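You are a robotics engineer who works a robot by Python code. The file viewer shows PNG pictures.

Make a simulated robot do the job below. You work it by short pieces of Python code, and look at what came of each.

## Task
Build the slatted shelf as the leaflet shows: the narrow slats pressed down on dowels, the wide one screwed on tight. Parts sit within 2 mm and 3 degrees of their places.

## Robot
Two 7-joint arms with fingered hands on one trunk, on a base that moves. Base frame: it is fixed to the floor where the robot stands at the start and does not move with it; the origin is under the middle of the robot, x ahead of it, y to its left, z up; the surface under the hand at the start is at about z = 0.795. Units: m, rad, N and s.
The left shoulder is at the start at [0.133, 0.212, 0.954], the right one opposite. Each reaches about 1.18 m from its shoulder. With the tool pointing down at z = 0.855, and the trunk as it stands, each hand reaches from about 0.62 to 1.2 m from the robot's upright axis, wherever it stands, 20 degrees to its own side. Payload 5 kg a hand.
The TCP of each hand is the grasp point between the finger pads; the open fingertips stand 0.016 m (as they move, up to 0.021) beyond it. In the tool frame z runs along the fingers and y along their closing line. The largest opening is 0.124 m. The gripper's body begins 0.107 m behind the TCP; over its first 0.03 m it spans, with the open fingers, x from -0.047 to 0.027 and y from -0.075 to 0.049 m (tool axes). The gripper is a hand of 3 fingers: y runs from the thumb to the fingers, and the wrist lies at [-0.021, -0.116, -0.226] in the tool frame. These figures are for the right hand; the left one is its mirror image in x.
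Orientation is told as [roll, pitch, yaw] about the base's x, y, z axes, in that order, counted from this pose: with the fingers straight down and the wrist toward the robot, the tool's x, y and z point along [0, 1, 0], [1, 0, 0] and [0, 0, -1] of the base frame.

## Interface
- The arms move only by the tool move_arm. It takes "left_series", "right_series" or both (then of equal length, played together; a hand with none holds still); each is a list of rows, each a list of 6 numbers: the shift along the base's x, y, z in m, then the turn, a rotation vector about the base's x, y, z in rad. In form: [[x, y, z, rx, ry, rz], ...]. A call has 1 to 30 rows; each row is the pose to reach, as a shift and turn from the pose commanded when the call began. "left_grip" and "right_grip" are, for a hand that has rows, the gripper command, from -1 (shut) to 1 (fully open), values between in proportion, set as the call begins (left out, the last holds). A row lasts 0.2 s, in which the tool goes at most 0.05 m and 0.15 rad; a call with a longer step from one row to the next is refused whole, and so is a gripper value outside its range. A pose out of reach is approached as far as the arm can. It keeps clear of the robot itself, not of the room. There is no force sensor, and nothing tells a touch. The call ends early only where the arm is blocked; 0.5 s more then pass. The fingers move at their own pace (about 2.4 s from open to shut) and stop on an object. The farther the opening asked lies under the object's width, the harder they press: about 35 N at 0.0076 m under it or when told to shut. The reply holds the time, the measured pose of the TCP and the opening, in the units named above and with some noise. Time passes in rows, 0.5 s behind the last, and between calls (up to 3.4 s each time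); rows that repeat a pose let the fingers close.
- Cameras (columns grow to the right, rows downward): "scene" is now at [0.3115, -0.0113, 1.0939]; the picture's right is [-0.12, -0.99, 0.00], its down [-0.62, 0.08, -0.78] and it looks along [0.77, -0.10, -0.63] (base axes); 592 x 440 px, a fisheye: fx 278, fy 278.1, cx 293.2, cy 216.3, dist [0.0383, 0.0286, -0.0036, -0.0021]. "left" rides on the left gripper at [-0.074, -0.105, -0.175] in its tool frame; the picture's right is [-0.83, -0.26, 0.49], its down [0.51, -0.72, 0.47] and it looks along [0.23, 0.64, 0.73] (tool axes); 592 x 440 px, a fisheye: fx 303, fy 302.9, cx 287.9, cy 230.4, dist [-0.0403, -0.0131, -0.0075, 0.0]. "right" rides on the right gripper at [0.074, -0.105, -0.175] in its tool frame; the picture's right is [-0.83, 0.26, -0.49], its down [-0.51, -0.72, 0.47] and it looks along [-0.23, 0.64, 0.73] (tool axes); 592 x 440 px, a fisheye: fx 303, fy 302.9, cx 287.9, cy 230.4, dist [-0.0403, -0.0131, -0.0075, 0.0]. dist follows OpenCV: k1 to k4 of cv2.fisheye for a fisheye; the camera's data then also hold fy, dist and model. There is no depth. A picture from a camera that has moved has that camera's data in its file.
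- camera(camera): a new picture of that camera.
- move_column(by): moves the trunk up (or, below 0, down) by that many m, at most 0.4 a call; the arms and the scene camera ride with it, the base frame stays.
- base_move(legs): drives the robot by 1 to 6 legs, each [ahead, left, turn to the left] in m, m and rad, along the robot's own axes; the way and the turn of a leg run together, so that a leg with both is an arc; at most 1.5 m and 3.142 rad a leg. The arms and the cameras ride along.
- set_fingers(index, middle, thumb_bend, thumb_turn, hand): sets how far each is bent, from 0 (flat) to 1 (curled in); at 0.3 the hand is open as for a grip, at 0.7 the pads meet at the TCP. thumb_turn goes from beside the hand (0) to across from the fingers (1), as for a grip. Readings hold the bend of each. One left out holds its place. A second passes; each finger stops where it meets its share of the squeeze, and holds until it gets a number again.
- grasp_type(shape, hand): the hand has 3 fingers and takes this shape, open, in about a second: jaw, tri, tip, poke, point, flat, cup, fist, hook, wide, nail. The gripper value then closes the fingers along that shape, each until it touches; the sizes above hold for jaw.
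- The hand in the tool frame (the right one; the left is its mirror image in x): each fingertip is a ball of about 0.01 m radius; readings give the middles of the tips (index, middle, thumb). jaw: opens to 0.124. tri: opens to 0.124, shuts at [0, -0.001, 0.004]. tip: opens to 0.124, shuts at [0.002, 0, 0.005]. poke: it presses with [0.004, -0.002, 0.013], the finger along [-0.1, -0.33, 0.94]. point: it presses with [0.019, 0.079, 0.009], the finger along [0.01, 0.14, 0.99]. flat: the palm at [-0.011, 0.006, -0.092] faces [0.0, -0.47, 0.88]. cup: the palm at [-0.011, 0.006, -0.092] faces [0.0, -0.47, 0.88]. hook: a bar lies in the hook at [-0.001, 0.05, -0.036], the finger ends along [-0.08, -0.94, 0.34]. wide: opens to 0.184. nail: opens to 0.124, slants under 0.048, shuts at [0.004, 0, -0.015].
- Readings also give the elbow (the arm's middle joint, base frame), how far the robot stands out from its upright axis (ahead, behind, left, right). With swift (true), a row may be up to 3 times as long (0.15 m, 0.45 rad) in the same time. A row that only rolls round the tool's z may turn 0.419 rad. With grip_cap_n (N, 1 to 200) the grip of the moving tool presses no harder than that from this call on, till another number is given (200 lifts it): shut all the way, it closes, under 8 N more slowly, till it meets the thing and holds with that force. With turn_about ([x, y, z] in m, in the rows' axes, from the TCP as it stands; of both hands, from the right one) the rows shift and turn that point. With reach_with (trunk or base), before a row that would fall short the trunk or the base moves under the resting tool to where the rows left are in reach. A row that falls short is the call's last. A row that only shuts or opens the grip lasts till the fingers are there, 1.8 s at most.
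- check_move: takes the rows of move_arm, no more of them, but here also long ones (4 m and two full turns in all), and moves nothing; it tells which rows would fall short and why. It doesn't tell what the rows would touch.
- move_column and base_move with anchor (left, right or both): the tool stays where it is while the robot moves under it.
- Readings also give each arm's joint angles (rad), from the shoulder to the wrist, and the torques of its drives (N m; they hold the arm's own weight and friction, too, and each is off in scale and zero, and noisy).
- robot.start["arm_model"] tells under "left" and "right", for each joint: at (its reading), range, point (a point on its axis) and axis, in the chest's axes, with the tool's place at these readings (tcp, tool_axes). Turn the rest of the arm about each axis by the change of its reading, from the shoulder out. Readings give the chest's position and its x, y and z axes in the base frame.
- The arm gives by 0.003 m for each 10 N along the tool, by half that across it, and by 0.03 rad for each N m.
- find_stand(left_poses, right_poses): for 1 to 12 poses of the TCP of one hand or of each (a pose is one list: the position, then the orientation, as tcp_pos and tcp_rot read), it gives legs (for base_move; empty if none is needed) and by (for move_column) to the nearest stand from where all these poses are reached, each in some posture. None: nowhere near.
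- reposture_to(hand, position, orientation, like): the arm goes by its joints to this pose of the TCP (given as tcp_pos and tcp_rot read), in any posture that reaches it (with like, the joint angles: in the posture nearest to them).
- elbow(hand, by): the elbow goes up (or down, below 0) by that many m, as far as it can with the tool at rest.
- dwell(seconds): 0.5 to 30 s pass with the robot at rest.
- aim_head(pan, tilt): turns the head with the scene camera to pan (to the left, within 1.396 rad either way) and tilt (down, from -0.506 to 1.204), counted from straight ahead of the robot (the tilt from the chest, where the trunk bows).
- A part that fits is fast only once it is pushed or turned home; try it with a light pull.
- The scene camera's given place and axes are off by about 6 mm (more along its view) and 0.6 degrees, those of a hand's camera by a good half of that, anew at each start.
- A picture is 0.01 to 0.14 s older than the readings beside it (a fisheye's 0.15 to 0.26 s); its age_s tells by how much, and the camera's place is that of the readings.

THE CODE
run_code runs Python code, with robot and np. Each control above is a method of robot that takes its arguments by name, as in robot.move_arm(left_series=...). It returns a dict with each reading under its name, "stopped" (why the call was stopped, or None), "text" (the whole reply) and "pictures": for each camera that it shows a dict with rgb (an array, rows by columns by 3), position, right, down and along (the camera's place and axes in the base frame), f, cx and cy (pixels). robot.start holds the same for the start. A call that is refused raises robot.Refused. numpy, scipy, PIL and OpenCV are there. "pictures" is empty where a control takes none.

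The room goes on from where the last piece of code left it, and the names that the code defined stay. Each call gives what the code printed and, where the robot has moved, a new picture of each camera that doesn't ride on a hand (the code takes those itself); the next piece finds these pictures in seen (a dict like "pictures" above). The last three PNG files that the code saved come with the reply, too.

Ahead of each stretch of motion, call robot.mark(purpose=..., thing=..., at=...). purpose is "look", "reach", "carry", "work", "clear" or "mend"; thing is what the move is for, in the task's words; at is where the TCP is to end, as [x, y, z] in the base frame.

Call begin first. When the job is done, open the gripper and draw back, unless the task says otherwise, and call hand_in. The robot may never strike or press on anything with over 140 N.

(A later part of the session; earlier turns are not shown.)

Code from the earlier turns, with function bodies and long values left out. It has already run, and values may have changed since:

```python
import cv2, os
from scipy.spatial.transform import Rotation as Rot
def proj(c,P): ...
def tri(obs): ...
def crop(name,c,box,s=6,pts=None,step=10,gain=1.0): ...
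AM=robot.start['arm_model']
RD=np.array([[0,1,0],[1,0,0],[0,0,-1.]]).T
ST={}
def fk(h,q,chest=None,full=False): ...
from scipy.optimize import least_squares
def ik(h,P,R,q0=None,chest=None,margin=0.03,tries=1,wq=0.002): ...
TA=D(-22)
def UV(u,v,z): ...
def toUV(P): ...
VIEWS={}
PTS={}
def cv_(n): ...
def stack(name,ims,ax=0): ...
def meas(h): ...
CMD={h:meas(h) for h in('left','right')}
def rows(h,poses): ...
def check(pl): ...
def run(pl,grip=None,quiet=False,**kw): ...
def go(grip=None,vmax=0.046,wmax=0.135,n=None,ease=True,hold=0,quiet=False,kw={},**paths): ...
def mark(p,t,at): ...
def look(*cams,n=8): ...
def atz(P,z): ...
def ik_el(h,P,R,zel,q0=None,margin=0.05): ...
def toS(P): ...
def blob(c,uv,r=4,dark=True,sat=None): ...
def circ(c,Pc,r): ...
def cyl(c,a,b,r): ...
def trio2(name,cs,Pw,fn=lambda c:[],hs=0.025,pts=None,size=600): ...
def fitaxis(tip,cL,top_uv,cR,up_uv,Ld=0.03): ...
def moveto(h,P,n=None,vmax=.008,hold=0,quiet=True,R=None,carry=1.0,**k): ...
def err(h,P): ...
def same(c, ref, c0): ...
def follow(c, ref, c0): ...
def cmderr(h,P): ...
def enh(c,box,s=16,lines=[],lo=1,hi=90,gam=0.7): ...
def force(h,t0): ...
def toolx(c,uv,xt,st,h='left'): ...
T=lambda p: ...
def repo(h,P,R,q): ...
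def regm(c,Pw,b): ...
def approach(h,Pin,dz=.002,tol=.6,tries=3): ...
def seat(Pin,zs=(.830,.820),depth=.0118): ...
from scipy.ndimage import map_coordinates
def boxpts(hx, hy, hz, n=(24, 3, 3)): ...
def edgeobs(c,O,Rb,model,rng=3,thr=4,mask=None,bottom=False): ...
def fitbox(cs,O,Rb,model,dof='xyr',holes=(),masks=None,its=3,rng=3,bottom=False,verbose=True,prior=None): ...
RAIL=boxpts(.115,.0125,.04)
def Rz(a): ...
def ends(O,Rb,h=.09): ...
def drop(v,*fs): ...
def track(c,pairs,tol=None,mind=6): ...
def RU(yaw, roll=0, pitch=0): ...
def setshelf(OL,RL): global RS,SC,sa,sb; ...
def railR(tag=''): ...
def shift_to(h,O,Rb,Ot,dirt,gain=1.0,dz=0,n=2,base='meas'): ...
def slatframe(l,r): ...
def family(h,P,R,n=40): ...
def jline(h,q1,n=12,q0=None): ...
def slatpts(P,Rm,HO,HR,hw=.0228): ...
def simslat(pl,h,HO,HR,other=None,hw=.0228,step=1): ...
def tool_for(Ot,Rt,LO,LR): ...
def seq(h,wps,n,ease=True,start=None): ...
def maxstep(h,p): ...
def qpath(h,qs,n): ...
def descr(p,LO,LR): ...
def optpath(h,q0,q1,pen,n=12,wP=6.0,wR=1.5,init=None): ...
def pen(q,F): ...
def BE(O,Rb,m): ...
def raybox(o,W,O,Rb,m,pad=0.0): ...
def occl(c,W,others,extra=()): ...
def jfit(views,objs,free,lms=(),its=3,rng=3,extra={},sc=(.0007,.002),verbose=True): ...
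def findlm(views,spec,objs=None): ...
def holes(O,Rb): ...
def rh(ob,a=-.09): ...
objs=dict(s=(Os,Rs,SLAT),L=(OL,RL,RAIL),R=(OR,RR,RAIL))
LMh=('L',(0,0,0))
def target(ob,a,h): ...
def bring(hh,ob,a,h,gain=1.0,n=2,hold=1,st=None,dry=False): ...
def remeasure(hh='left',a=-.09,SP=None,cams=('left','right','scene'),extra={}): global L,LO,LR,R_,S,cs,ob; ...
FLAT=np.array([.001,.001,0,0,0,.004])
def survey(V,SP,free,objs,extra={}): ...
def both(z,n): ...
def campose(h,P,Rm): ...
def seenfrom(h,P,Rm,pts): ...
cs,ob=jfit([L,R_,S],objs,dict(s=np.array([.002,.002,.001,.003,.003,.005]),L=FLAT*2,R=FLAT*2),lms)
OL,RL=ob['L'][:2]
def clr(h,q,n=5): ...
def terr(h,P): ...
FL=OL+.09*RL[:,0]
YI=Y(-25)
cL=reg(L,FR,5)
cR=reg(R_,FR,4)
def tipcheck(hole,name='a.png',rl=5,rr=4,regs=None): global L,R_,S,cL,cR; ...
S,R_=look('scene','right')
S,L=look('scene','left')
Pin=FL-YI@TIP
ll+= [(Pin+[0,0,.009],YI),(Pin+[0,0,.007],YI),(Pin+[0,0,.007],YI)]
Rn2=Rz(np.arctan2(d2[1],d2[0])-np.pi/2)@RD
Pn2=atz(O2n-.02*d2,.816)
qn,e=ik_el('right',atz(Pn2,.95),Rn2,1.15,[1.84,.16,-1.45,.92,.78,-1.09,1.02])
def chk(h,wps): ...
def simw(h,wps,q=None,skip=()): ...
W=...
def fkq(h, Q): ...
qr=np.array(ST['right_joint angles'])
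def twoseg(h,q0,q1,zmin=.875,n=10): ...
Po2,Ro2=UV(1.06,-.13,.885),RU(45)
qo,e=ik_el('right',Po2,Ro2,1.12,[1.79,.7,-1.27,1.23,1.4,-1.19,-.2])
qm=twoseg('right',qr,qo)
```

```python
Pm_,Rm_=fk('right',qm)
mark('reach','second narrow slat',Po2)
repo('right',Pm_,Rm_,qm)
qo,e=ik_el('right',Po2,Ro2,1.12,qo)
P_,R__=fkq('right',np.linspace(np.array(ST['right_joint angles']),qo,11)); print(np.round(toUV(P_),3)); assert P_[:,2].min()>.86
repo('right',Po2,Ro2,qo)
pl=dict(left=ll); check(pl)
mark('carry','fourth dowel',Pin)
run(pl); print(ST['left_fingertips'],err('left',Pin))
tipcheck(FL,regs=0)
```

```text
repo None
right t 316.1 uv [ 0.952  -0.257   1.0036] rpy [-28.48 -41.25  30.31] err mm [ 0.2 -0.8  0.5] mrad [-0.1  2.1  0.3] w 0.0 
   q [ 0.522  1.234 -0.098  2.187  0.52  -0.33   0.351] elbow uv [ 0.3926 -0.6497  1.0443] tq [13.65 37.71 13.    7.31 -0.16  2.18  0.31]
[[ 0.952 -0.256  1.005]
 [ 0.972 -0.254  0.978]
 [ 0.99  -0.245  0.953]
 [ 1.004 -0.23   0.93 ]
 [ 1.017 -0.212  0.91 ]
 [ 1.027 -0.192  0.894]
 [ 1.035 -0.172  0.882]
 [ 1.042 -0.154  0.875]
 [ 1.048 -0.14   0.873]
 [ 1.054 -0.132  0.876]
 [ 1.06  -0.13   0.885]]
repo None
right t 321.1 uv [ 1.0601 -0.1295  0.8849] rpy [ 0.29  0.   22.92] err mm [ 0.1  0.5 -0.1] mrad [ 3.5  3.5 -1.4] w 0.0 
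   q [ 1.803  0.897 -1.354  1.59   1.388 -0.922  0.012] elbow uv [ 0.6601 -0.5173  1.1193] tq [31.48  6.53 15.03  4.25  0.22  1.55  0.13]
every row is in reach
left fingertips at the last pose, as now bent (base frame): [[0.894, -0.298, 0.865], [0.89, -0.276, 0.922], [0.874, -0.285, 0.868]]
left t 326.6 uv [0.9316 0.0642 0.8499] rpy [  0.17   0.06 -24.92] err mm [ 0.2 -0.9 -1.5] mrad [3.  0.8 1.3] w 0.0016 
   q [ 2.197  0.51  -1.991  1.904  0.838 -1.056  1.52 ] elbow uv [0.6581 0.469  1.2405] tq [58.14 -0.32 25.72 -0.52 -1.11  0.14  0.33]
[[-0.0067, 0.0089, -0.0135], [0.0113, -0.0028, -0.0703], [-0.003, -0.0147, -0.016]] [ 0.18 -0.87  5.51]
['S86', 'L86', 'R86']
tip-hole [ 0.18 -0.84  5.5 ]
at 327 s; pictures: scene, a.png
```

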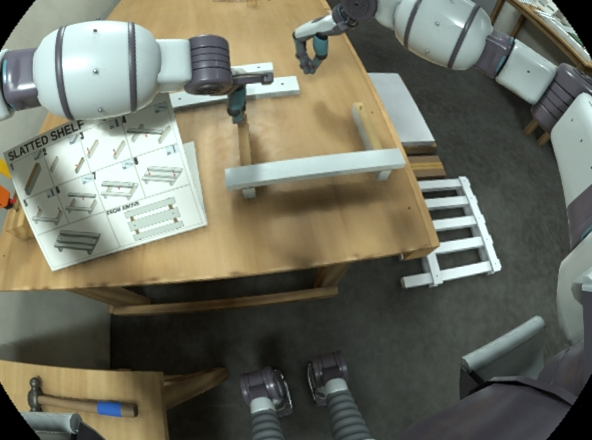

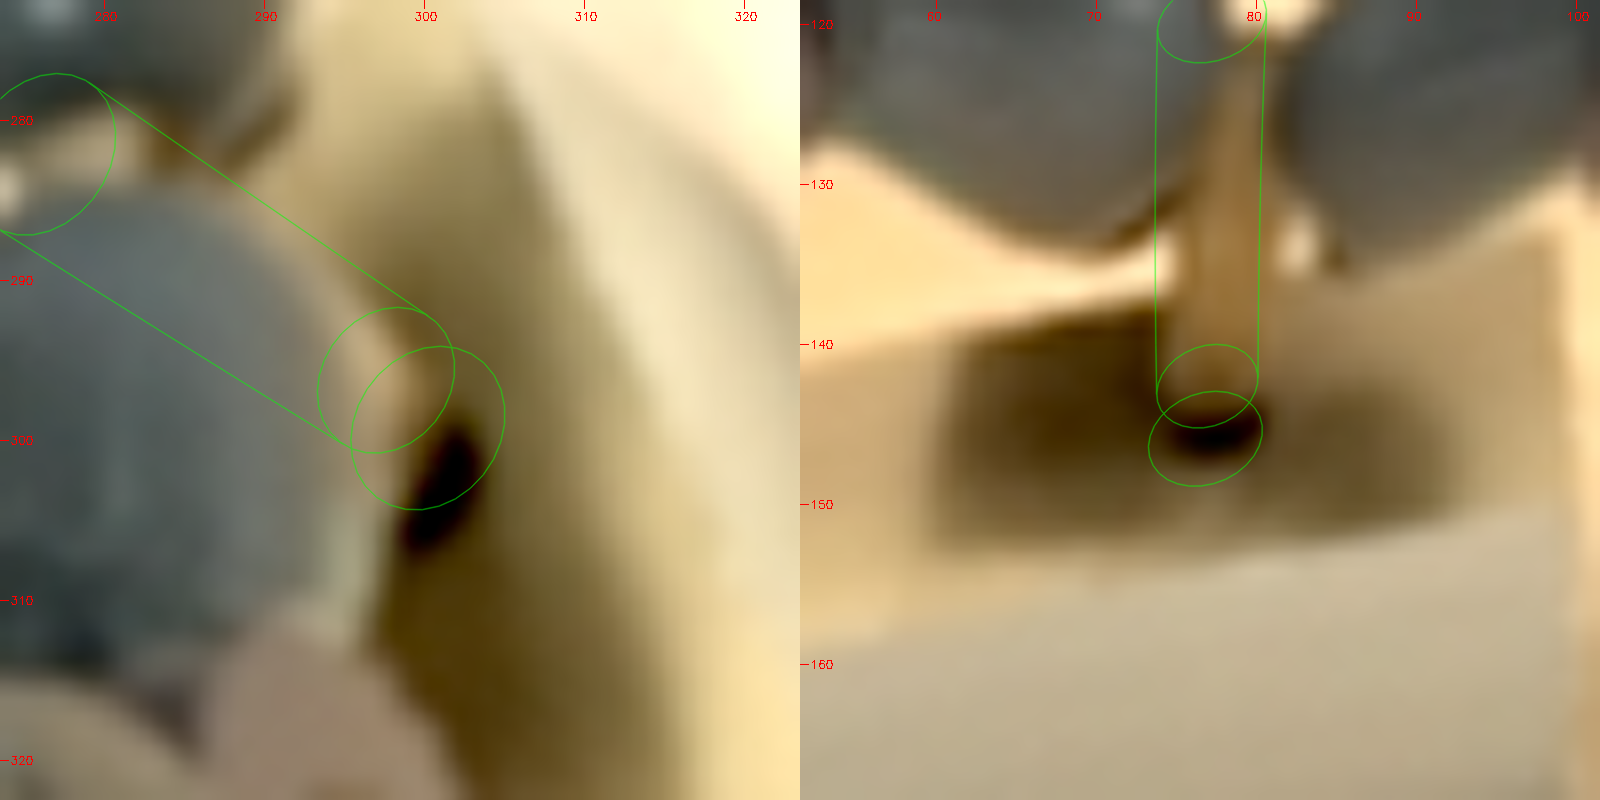

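```python
stack('a.png',[enh(cL,(268,274,312,314),s=20,hi=75,gam=.8),enh(cR,(60,113,100,153),s=20,hi=85,gam=.8)],1)
```

```text
at 327 s; pictures: a.png
```

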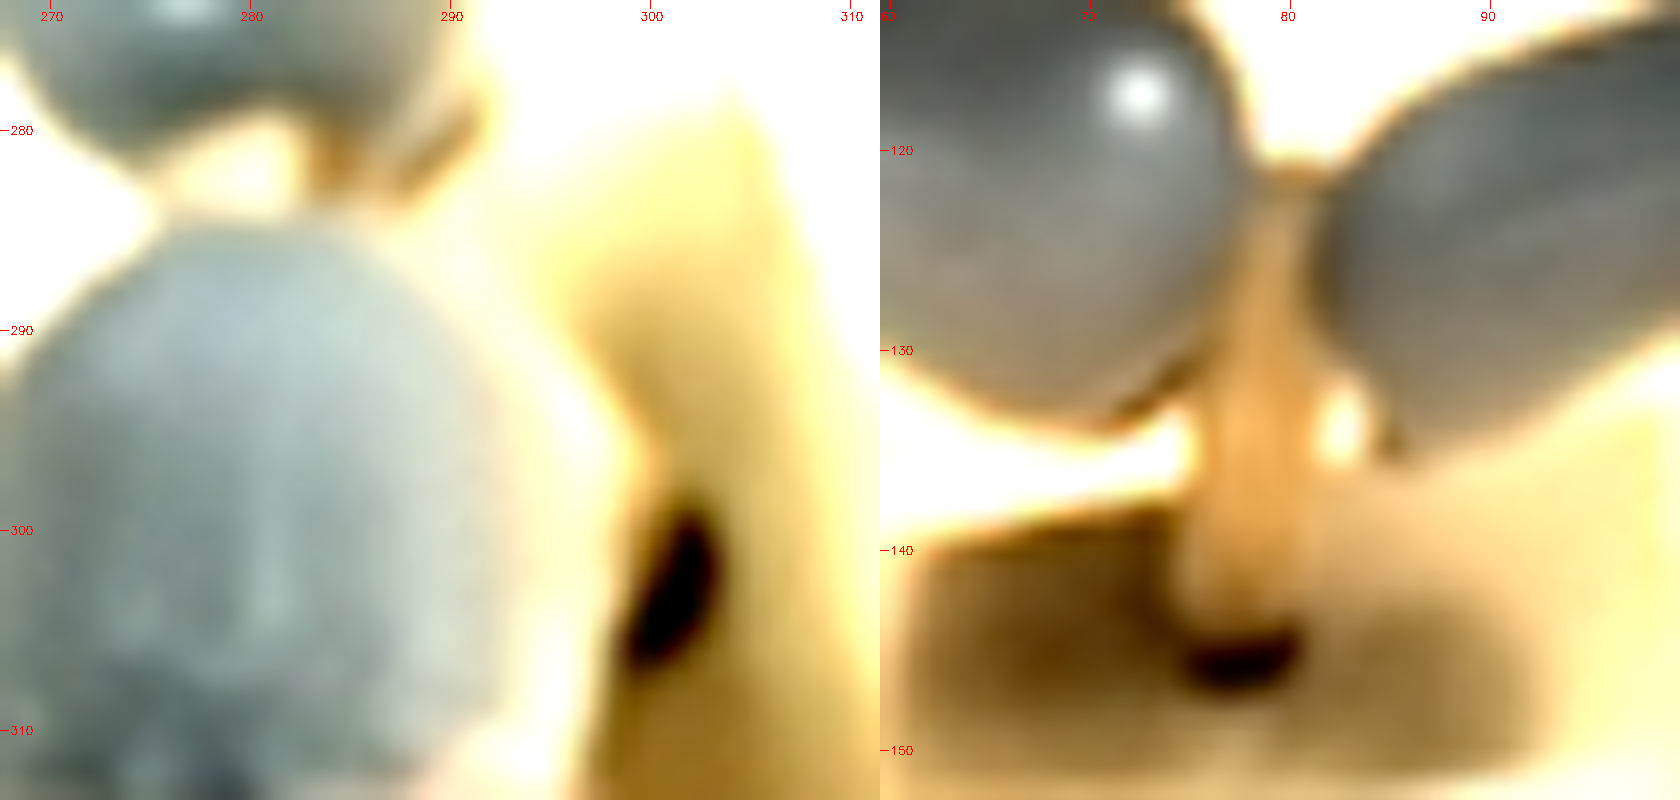

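```python
a=regm(L,FL,(299.2,302.0)); b=regm(R_,FL,(77.3,144.6))
tp,r1=tri([(a,(297,298.2)),(b,(77.6,141.6))]); to,r2=tri([(a,(278.5,283.7)),(b,(79.8,118.5))])
P,Rm=meas('left'); print(toS(tp)-toS(FL),r1,toS(to)-toS(tp),r2,'tool',(tp-P)@Rm,(to-P)@Rm)
```

```text
regm L86 [-1.01  2.76]
regm R86 [ 0.47 -1.3 ]
[ 0.38 -1.49  5.77] [array([0., 0.]), array([ 0., -0.])] [ 1.08 -0.61 28.94] [array([-2. , -0.8]), array([-0.8,  1.3])] tool [-0.0048 -0.0018  0.0092] [-0.0052 -0.0007 -0.0197]
at 327 s; pictures: none, as the robot has not moved
```

```python
Pin=P-(tp-FL); print(cmderr('left',Pin),err('left',Pin))
e=(Pin-meas('left')[0])*[1,1,0]
go(left=[(atz(CMD['left'][0]+.6*e,Pin[2]+.0025),YI)],n=1,quiet=True); print(err('left',Pin),cmderr('left',Pin))
for i in range(2):
  if np.linalg.norm(err('left',Pin)[:2])>.7:
    e=(Pin-meas('left')[0])*[1,1,0]; go(left=[(CMD['left'][0]+.5*e,YI)],n=1,quiet=True); print(err('left',Pin),cmderr('left',Pin))
if np.linalg.norm(err('left',Pin)[:2])<.9:
    t0=np.array(ST['left_joint torques']); mark('work','fourth dowel',Pin-[0,0,.005])
    go(left=[(atz(CMD['left'][0],Pin[2]-.005),YI)],n=2,ease=False,hold=1,quiet=True); print(err('left',Pin),force('left',t0),ST['left_fingertips'])
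S,L,R_=look('scene','left','right')
stack('a.png',[enh(cv_(L),(268,274,312,314),s=20,hi=85,gam=.8),enh(cv_(R_),(60,113,100,153),s=20,hi=85,gam=.8)],1)
```

```text
[ 0.2  -0.62  7.27] [ 0.38 -1.49  5.78]
[ 1.44 -0.03  1.98] [-0.03  0.27  2.5 ]
[-0.96 -0.17  3.08] [-0.75  0.29  2.5 ]
[0.04 1.47 1.78] [-0.27  0.38  2.5 ]
['S87', 'L87', 'R87']
at 328 s; pictures: scene, a.png
```

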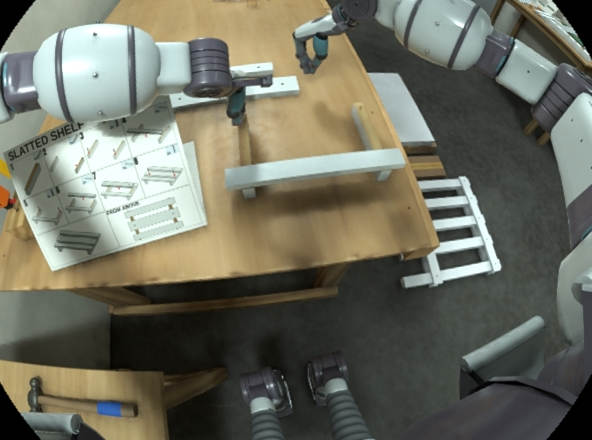

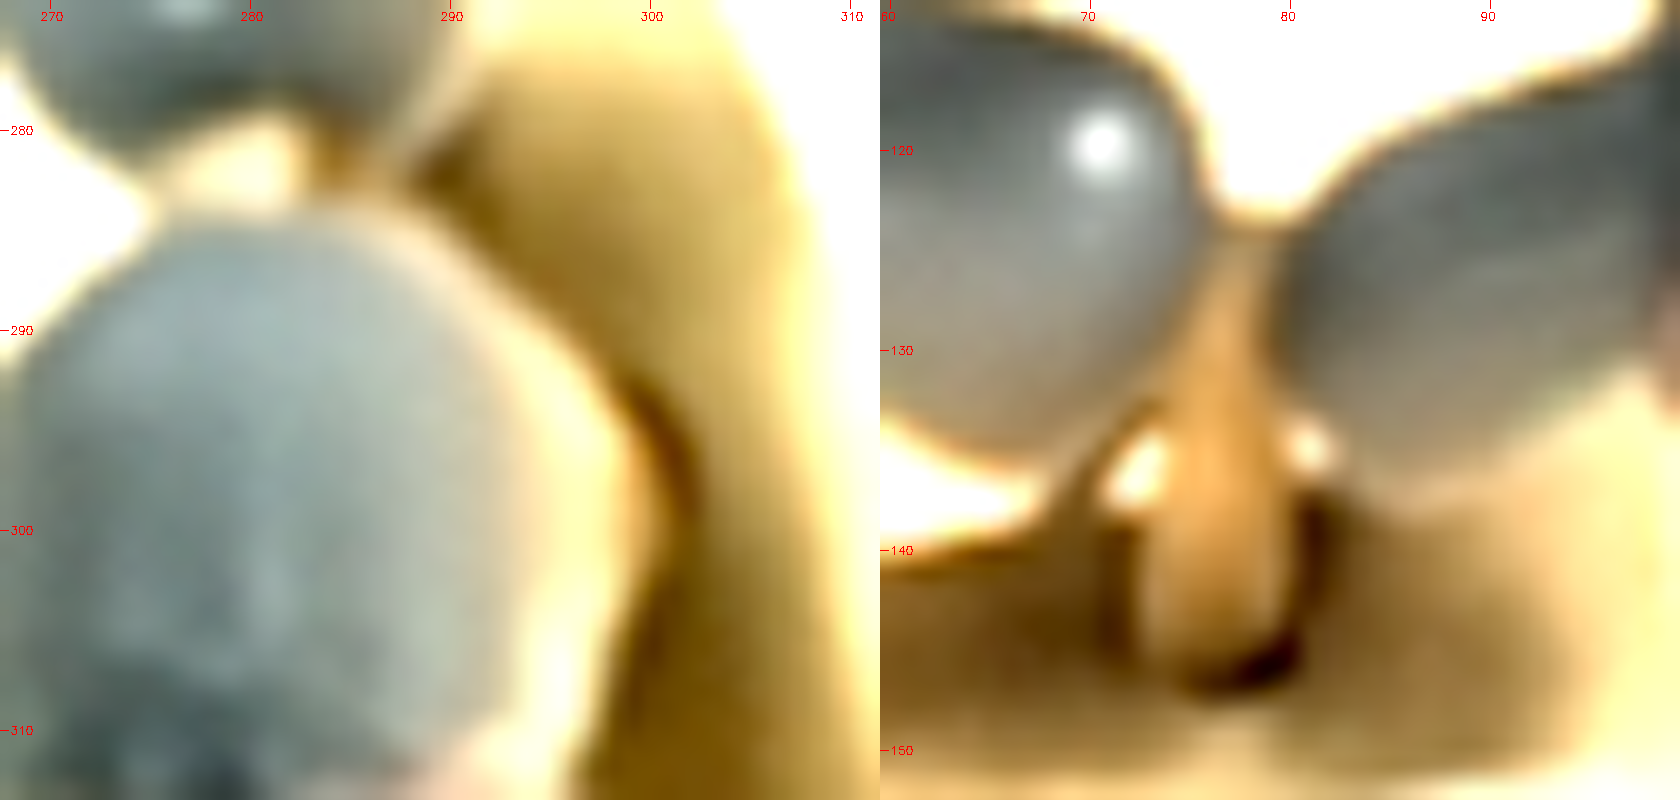

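```python
Pin=Pin+.0006*sa
t0=np.array(ST['left_joint torques']); mark('work','fourth dowel',Pin-[0,0,.005])
run({'left':[(Pin+[0,0,.0015],YI),(Pin+[0,0,-.002],YI),(Pin+[0,0,-.005],YI),(Pin+[0,0,-.005],YI)]},quiet=True); print(err('left',Pin),force('left',t0),ST['left_fingertips'])
S,L,R_=look('scene','left','right')
stack('a.png',[enh(cv_(L),(268,274,312,314),s=20,hi=85,gam=.8),enh(cv_(R_),(60,113,100,153),s=20,hi=85,gam=.8)],1)
```

```text
[ 0.59  0.08 -3.72] [-2.1  0.9  7.8] [[-0.0062, 0.0082, -0.0143], [0.0113, -0.0028, -0.0703], [-0.0017, -0.0141, -0.0171]]
['S88', 'L88', 'R88']
at 329 s; pictures: scene, a.png
```

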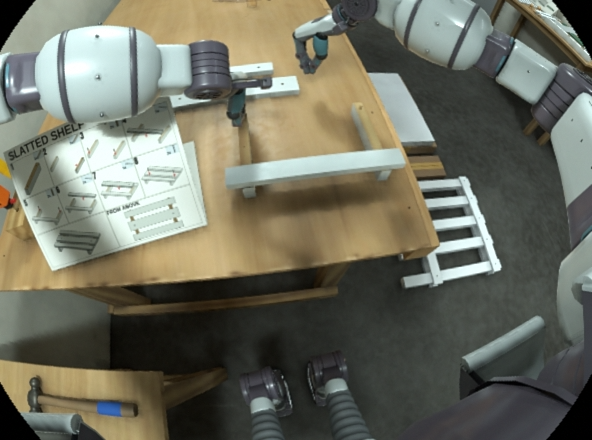

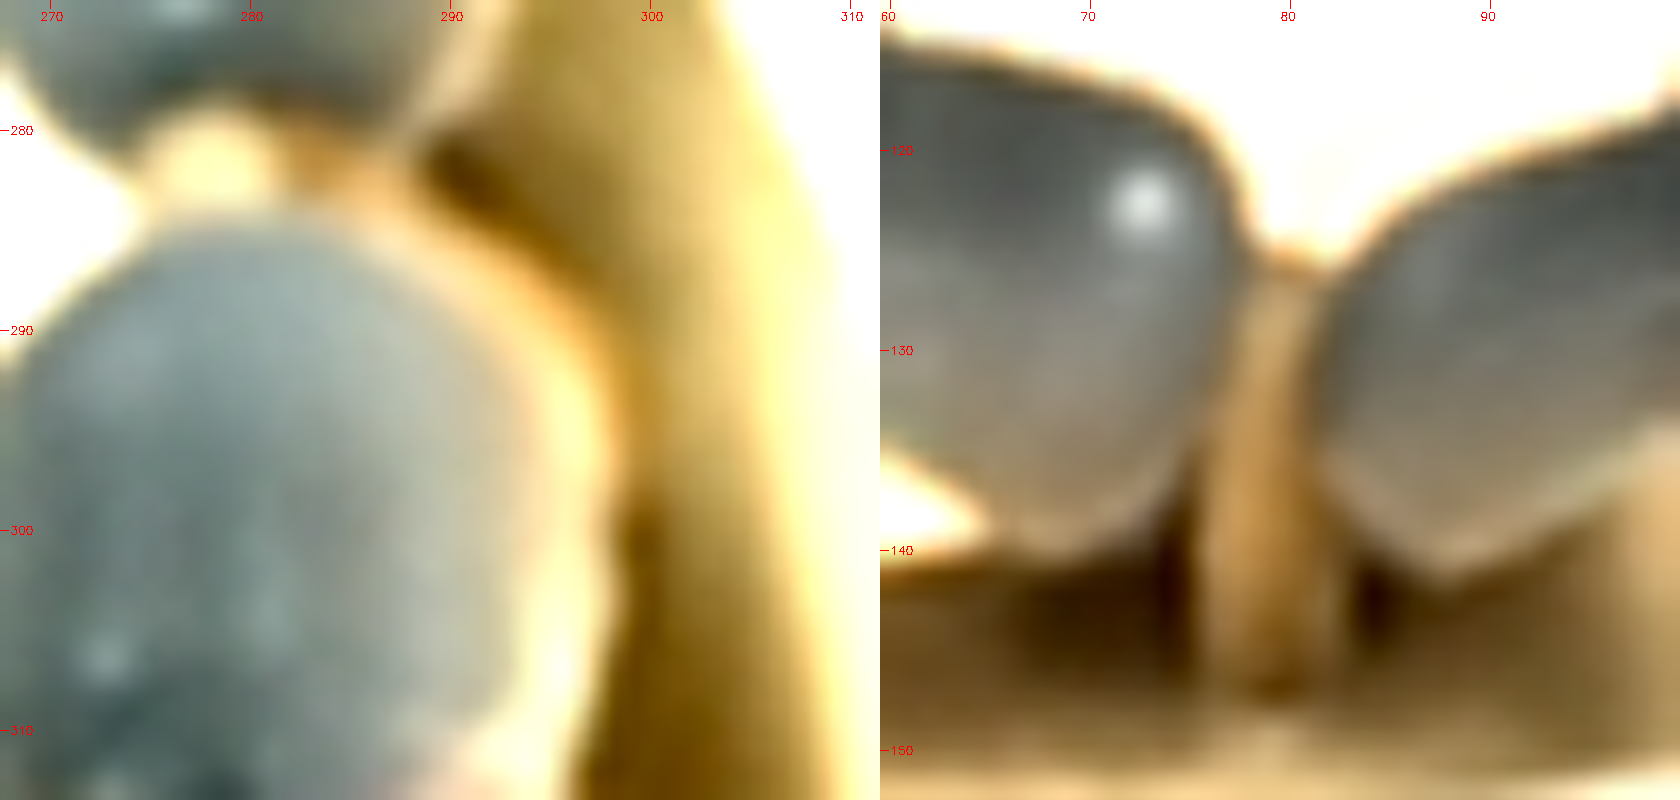

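```python
def shift2(c1,c2,box):
    a=c1['f32'].mean(2); b=c2['f32'].mean(2); x0,y0,x1,y1=box; Yg,Xg=np.mgrid[y0:y1,x0:x1]
    A=a[y0:y1,x0:x1]; A=(A-A.mean())/A.std()
    def f(s): B=map_coordinates(b,[Yg+s[1],Xg+s[0]],order=3,mode='nearest'); return ((B-B.mean())/B.std()-A).ravel()
    s=least_squares(f,[0.,0.],diff_step=None,x_scale=1,loss='soft_l1',f_scale=.2); return np.round(s.x,2)
A,B=VIEWS['R87'],VIEWS['R88']
for nm,box in dict(railend=(85,150,112,185),wide=(150,40,260,200),n1=(0,120,40,200)).items(): print(nm,shift2(VIEWS['R86'],A,box),shift2(A,B,box))
stack('a.png',[crop(None,c,(30,100,130,190),8,gain=1.6) for c in(A,B)],1)
stack('b.png',[crop(None,VIEWS[n],(250,240,350,350),8,gain=1.6) for n in('L87','L88')],1)
```

```text
railend [0.05 0.18] [1.75 0.53]
wide [-0.08  0.05] [0.37 0.23]
n1 [-1.23  0.59] [1.39 0.13]
at 329 s; pictures: a.png, b.png
```

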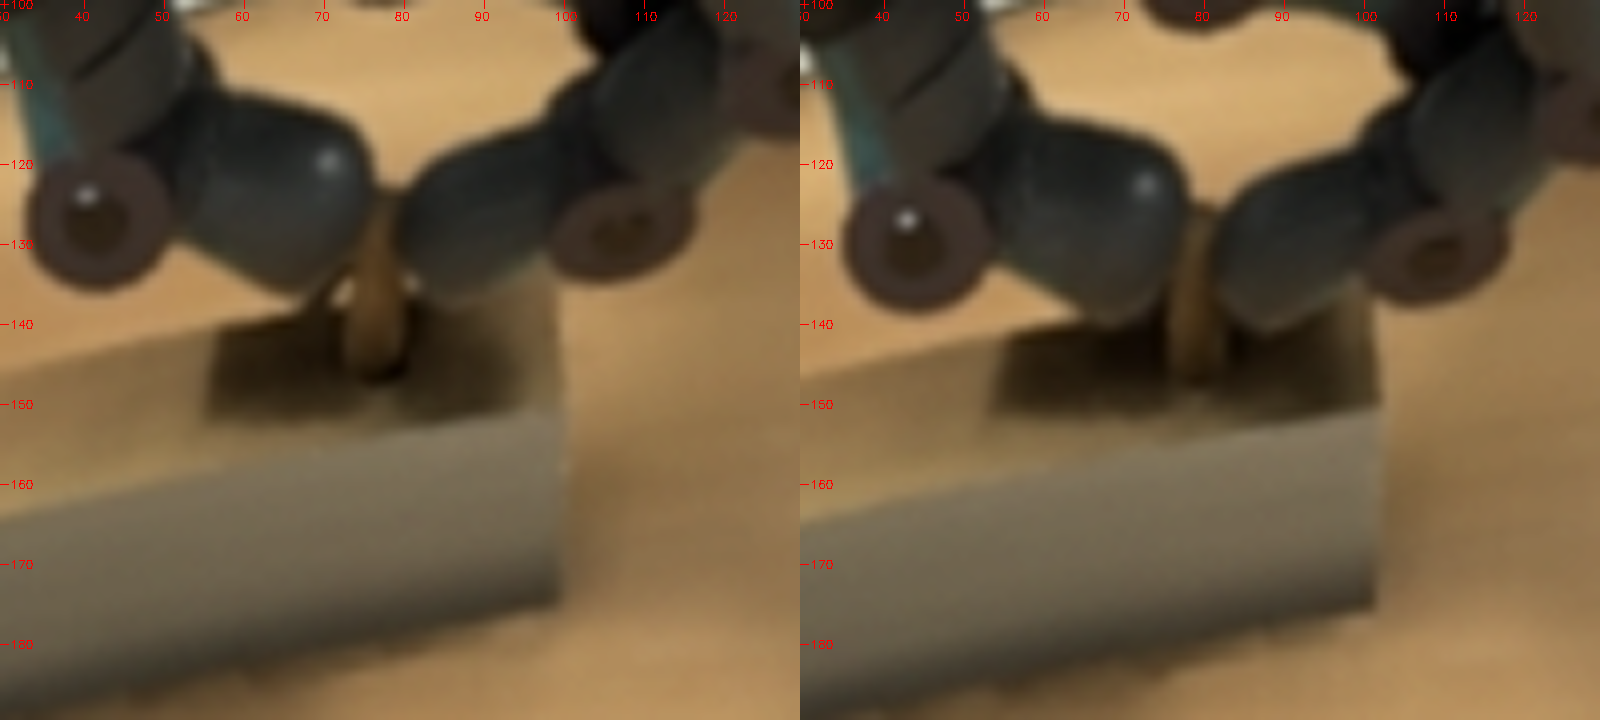

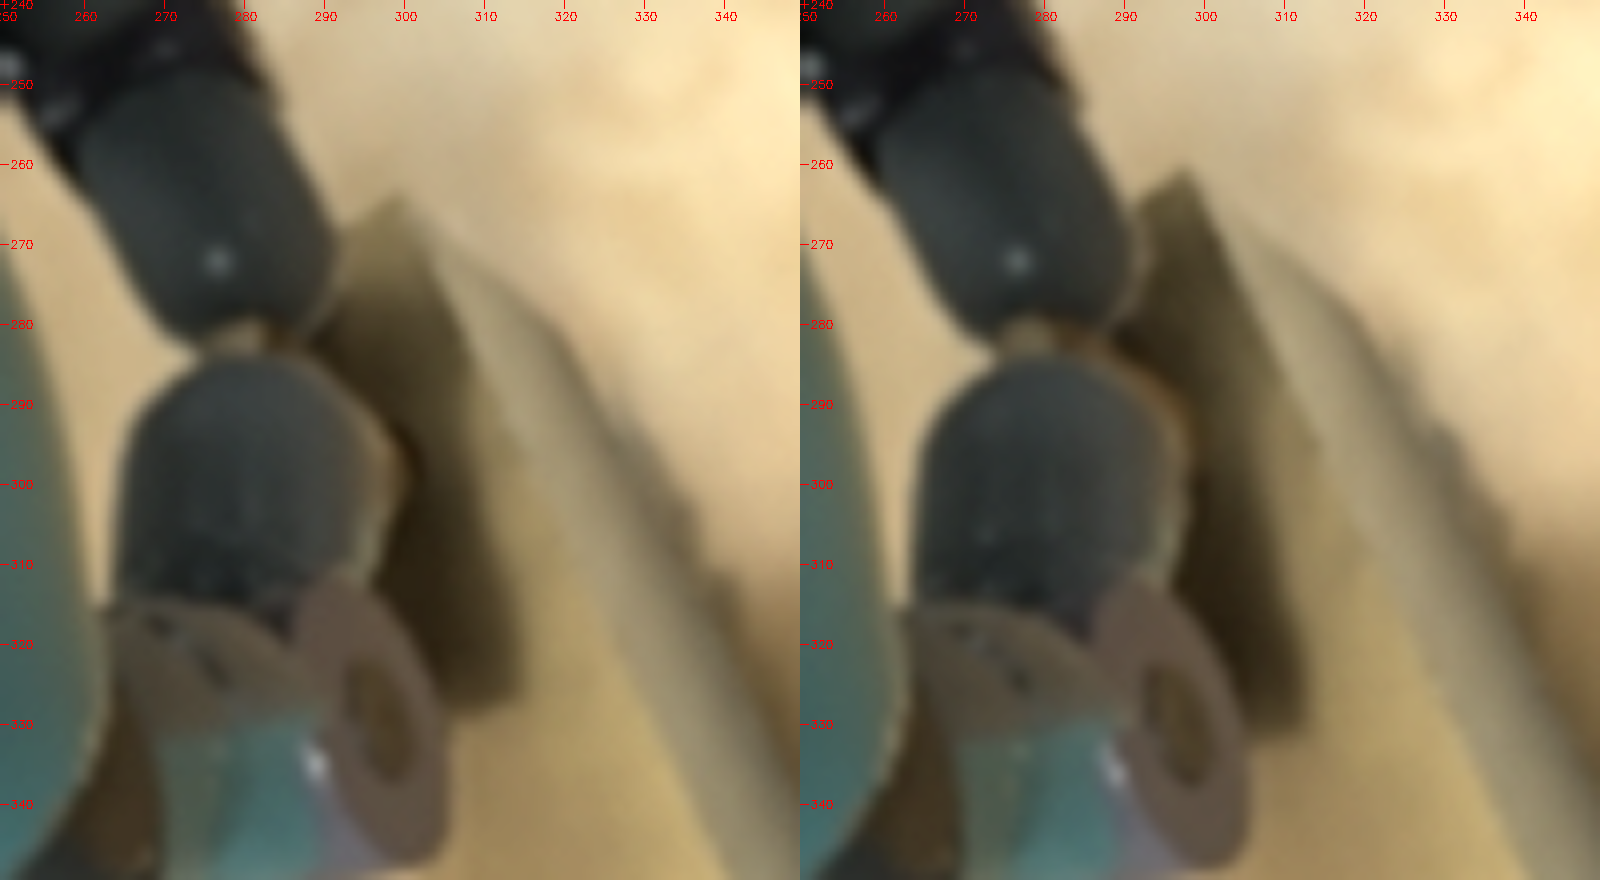

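```python
go(left=[(atz(Pin,Pin[2]-.0118),YI)],n=3,ease=False,hold=1,quiet=True); print(err('left',Pin),force('left',t0),ST['left_fingertips'])
S,L,R_=look('scene','left','right')
stack('a.png',[crop(None,R_,(30,100,130,190),8,gain=1.8),crop(None,L,(250,250,350,340),8,gain=1.8)],1)
for nm,box in dict(railend=(85,150,112,185),wide=(150,40,260,200)).items(): print(nm,shift2(VIEWS['R86'],R_,box))
```

```text
[ 0.22  1.66 -5.62] [-0.8  0.8 14.9] [[-0.0064, 0.0084, -0.0146], [0.0113, -0.0028, -0.0703], [-0.0013, -0.0141, -0.0178]]
['S89', 'L89', 'R89']
railend [1.33 1.  ]
wide [0.15 0.42]
at 330 s; pictures: scene, a.png
```

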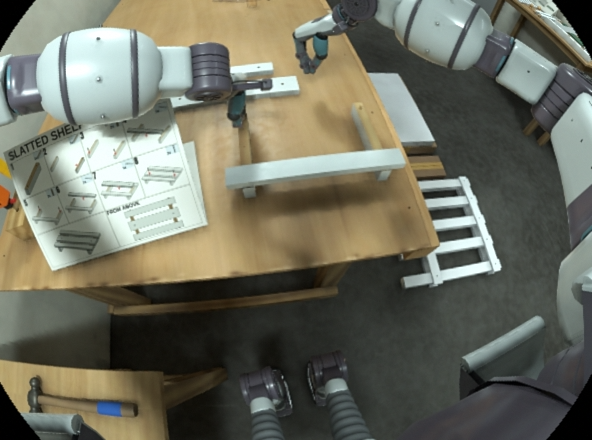

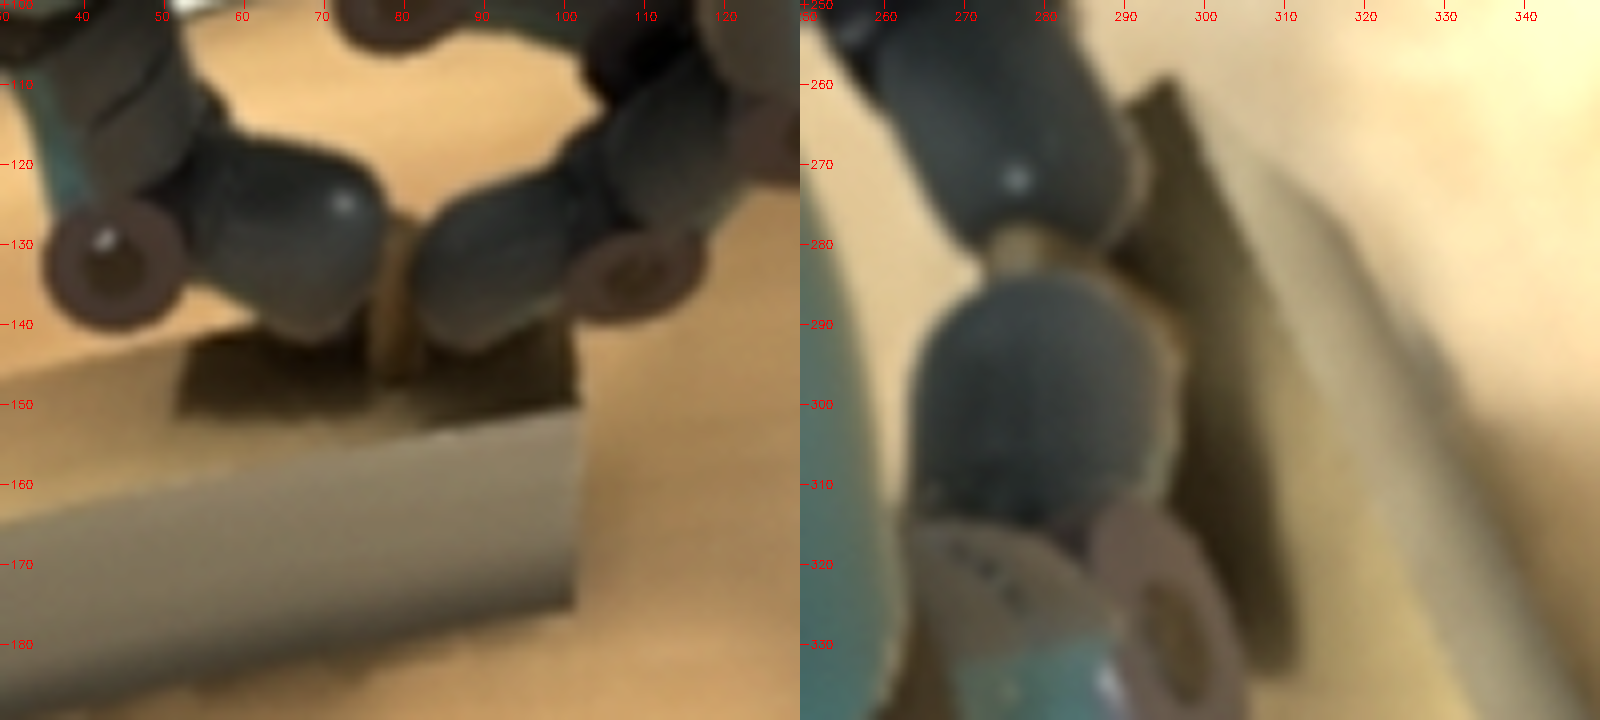

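```python
V=[L,R_,S]; SP5=[[('dot0',3),('n2R',2)],[('n2L',2),('n2R',3),(LMh,2)],[('dot0',2),('n2R',2)]]
o2=dict(objs); o2['L']=(OL+.0013*sa,RL,RAIL)
cs,ob=jfit(V,o2,dict(s=np.array([.002,.002,.001,.003,.003,.005]),L=FLAT*2,R=FLAT*2),findlm(V,SP5,o2))
print(holes(*ob['s'][:2]),rh(ob),rh(ob,.09))
Fh=ob['L'][0]+.09*ob['L'][1][:,0]
to,r2=tri([(cs[0],(277,281.7)),(cs[1],(79.7,124.2))]); print(toS(to)-toS(Fh),r2)
stack('a.png',[enh(cs[0],(264,270,308,310),s=20,hi=85,gam=.7,lines=cyl(cs[0],Fh,Fh+[0,0,.026],.0037)),enh(cs[1],(60,113,100,153),s=20,hi=97,gam=.8,lines=cyl(cs[1],Fh,Fh+[0,0,.026],.0037))],1)
stack('b.png',[enh(cs[0],(264,270,308,310),s=20,hi=85,gam=.7),enh(cs[1],(60,113,100,153),s=20,hi=99.5,gam=.8)],1)
```

```text
Traceback (most recent call last):
  File "code161", line 3, in <module>
    cs,ob=jfit(V,o2,dict(s=np.array([.002,.002,.001,.003,.003,.005]),L=FLAT*2,R=FLAT*2),findlm(V,SP5,o2))
                                                                                        ~~~~~~^^^^^^^^^^
  File "code111", line 57, in findlm
    u,v=np.round(p).astype(int); s=int(rr); w=dog[v-s:v+s+1,u-s:u+s+1]; a,b=np.unravel_index(w.argmax(),w.shape)
                                                                                             ~~~~~~~~^^
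ValueError: attempt to get argmax of an empty sequence
at 330 s; pictures: none, as the robot has not moved
```

```python
def findlm(views,spec,objs=None):
    out=[]
    for i,sp in enumerate(spec):
        c=cv_(views[i]); g=c['f32'].mean(2)
        for n,rr in sp:
            Pw=PTS[n] if isinstance(n,str) else objs[n[0]][0]+objs[n[0]][1]@np.array(n[1],float)
            p=proj(c,Pw)
            if not(10<p[0]<582 and 10<p[1]<430) or occl(c,Pw[None],[])[0]: continue
            dog=cv2.GaussianBlur(g,(0,0),rr*1.3)-cv2.GaussianBlur(g,(0,0),rr*0.4)
            u,v=np.round(p).astype(int); s=int(rr); w=dog[v-s:v+s+1,u-s:u+s+1]; a,b=np.unravel_index(w.argmax(),w.shape)
            q=blob(c,(u-s+b,v-s+a),rr)
            if w.max()>4 and np.linalg.norm(q-p)<max(2.5,rr*.8): out.append((i,n,q))
            else: print('rej',views[i]['name'],n,np.round(q-p,1),round(w.max(),1))
    return out
cs,ob=jfit(V,o2,dict(s=np.array([.002,.002,.001,.003,.003,.005]),L=FLAT*2,R=FLAT*2),findlm(V,SP5,o2))
print(holes(*ob['s'][:2]),rh(ob),rh(ob,.09))
Fh=ob['L'][0]+.09*ob['L'][1][:,0]
to,r2=tri([(cs[0],(277,281.7)),(cs[1],(79.7,124.2))]); print(toS(to)-toS(Fh),r2)
stack('a.png',[enh(cs[0],(264,270,308,310),s=20,hi=85,gam=.7,lines=cyl(cs[0],Fh,Fh+[0,0,.026],.0037)),enh(cs[1],(60,113,100,153),s=20,hi=97,gam=.8,lines=cyl(cs[1],Fh,Fh+[0,0,.026],.0037))],1)
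stack('b.png',[enh(cs[0],(264,270,308,310),s=20,hi=85,gam=.7),enh(cs[1],(60,113,100,153),s=20,hi=99.5,gam=.8)],1)
```

```text
[('L89', 's', 3, 0.13), ('L89', 'L', 21, 0.07), ('L89', 'R', 16, 0.13), ('R89', 'L', 13, 0.1), ('S89', 's', 87, 0.11), ('S89', 'L', 17, 0.13), ('S89', 'R', 44, 0.25)]
lm [('n2R', [0.0, 0.1]), ('n2L', [-0.0, -0.1]), ('n2R', [0.3, 0.4]), ('dot0', [0.0, -0.0]), ('n2R', [0.1, -0.1])]
cams [[0.2, -0.2, 0.5, 0.0, 0.5, -0.4], [0.4, 0.3, -0.2, -0.5, 1.1, 0.6], [-0.0, 0.1, -0.1, -0.1, 0.1, -0.4]]
s sd [0.61 0.47 0.59 2.87 2.72 2.56]
L sd [0.68 0.34 0.   0.   0.   2.18]
R sd [0.56 0.54 0.   0.   0.   3.64]
[[ -88.55  153.53    0.4 ]
 [ -88.45 -155.87    0.48]] [[ -87.37  153.81   -0.  ]
 [ -87.56 -156.04   -0.  ]] [[  92.63  154.4    -0.  ]
 [  92.44 -155.36   -0.  ]]
[-0.77 -0.49 26.81] [array([-2.8, -1.1]), array([-1.1,  1.8])]
at 330 s; pictures: a.png, b.png
```

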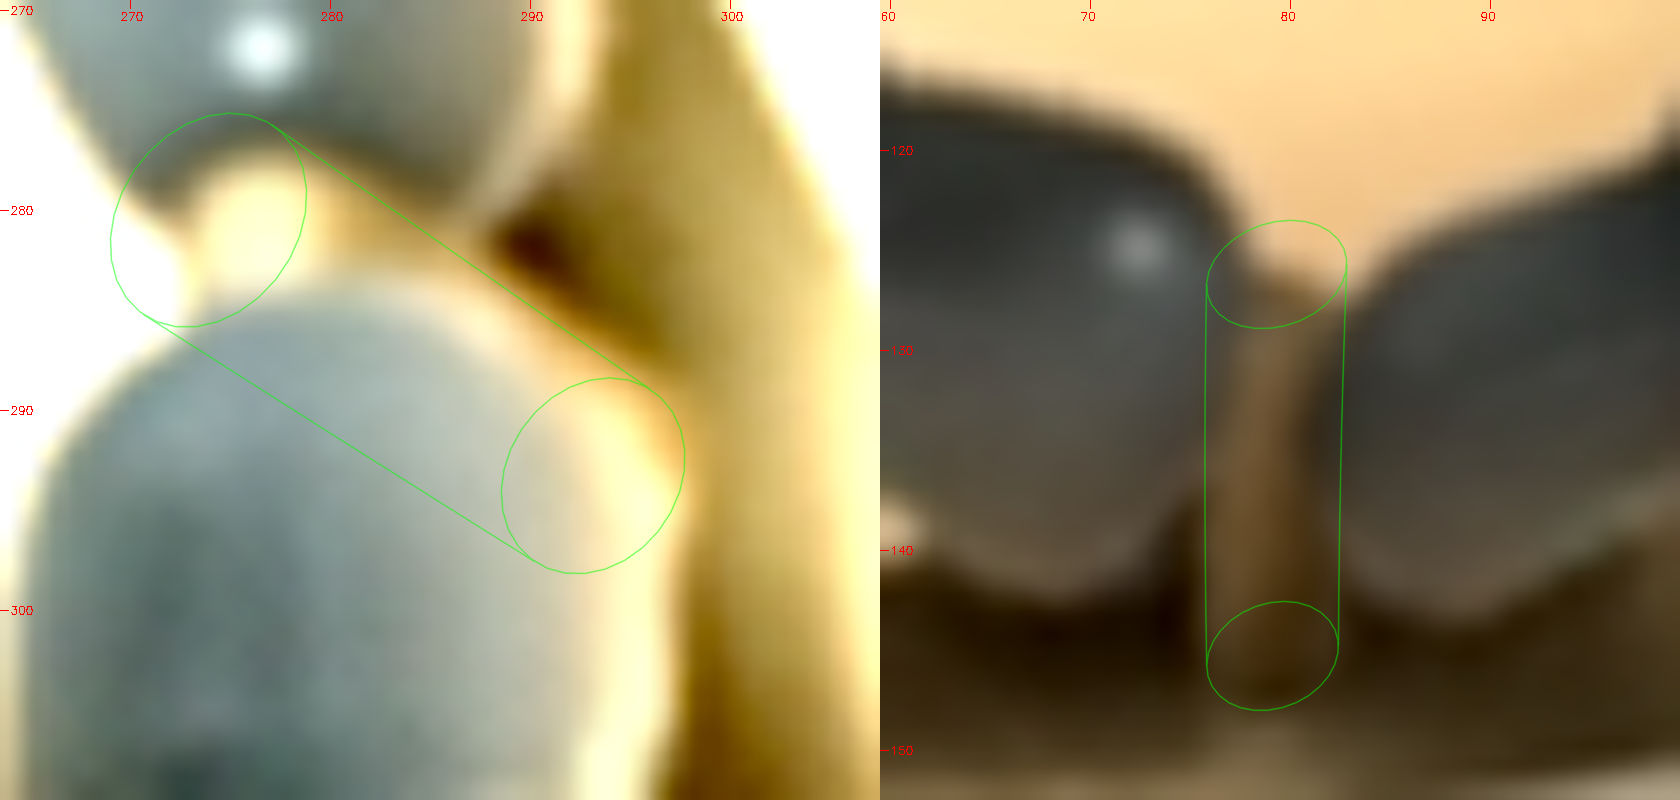

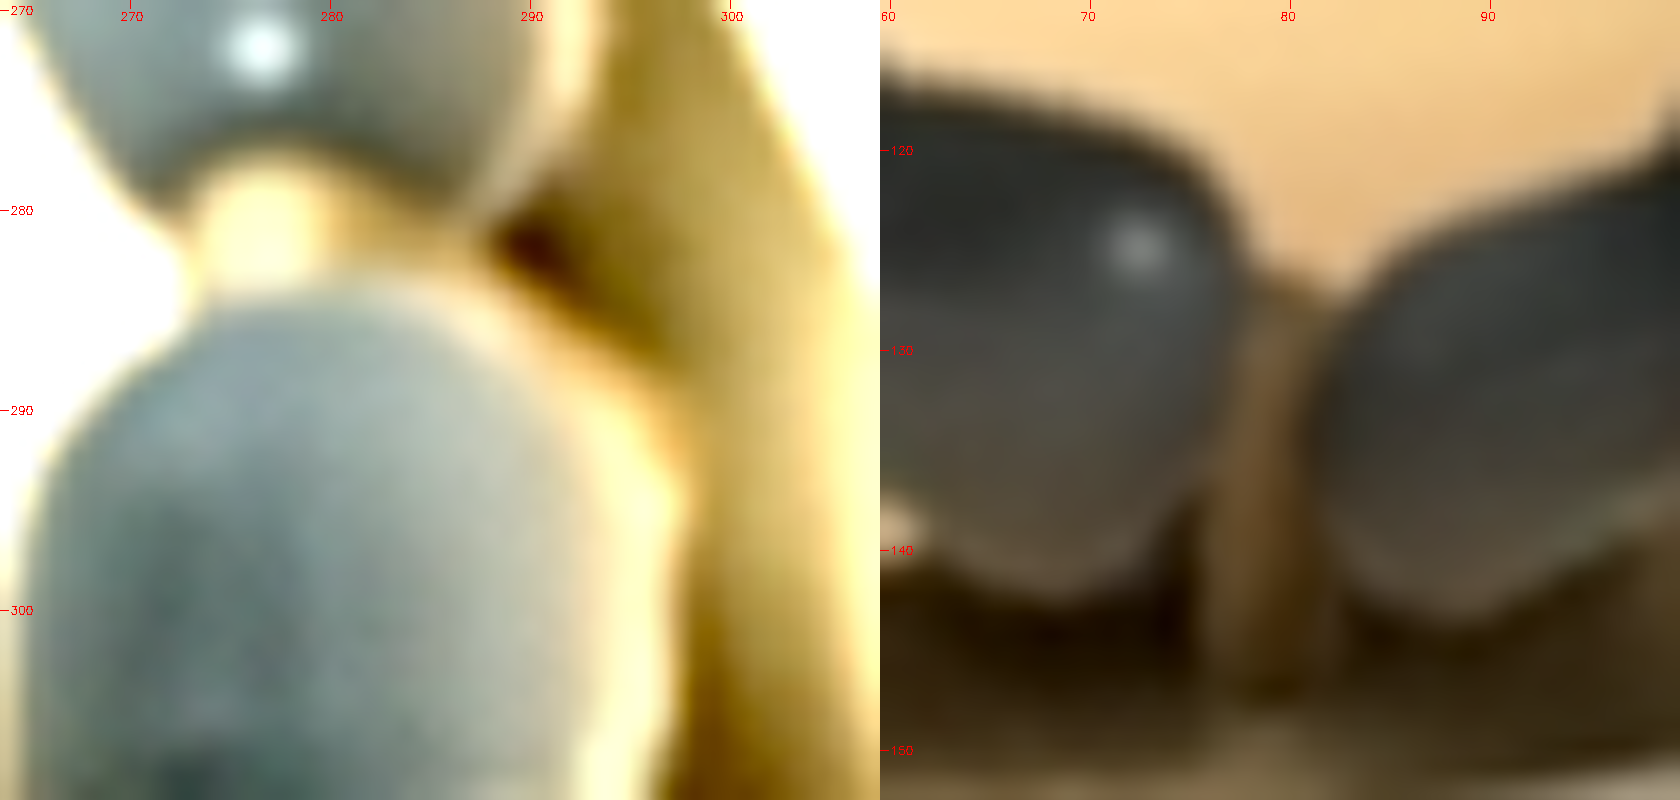

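```python
a=regm(VIEWS['L86'],FL,(299.2,302.0)); b=regm(VIEWS['R86'],FL,(77.3,144.6))
to0,r2=tri([(a,(279,283.3)),(b,(79.8,123.3))]); print('free top-tip',toS(to0)-toS(tp),r2)
to,r2=tri([(cs[0],(276.3,281.7)),(cs[1],(79.6,128.7))]); print('now top-hole',toS(to)-toS(Fh),r2)
P,Rm=meas('left'); print((to-P)@Rm)
```

```text
regm L86 [-1.01  2.76]
regm R86 [ 0.47 -1.3 ]
free top-tip [ 2.23 -0.82 24.92] [array([0.4, 0.2]), array([ 0.2, -0.3])]
now top-hole [ 0.38 -0.05 22.78] [array([0.1, 0. ]), array([ 0., -0.])]
[-0.0058 -0.0007 -0.0192]
at 330 s; pictures: none, as the robot has not moved
```

```python
Pc,Rc=CMD['left']; piv=Pc+Rc@np.array([-.005,-.001,-.008])
rws=[]
for th in(-.02,-.04,-.06,-.075):
    Q=Rot.from_rotvec(sb*th).as_matrix(); rws.append((piv+Q@(Pc-piv)+[0,0,.001],Q@Rc))
run({'left':rws+[rws[-1]]},quiet=True); print(err('left',Pin),force('left',t0),ST['left_fingertips'])
S,L,R_=look('scene','left','right')
stack('a.png',[crop(None,R_,(30,100,130,190),8,gain=1.8),crop(None,L,(250,250,350,340),8,gain=1.8)],1)
for nm,box in dict(railend=(85,150,112,185),wide=(150,40,260,200)).items(): print(nm,shift2(VIEWS['R86'],R_,box))
```

```text
[ 0.15 -0.18 -6.82] [ 0.1  2.4 10.3] [[-0.0064, 0.0084, -0.0146], [0.0113, -0.0028, -0.0703], [-0.0013, -0.0141, -0.0178]]
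['S90', 'L90', 'R90']
railend [0.95 1.26]
wide [0.02 0.37]
at 331 s; pictures: scene, a.png
```

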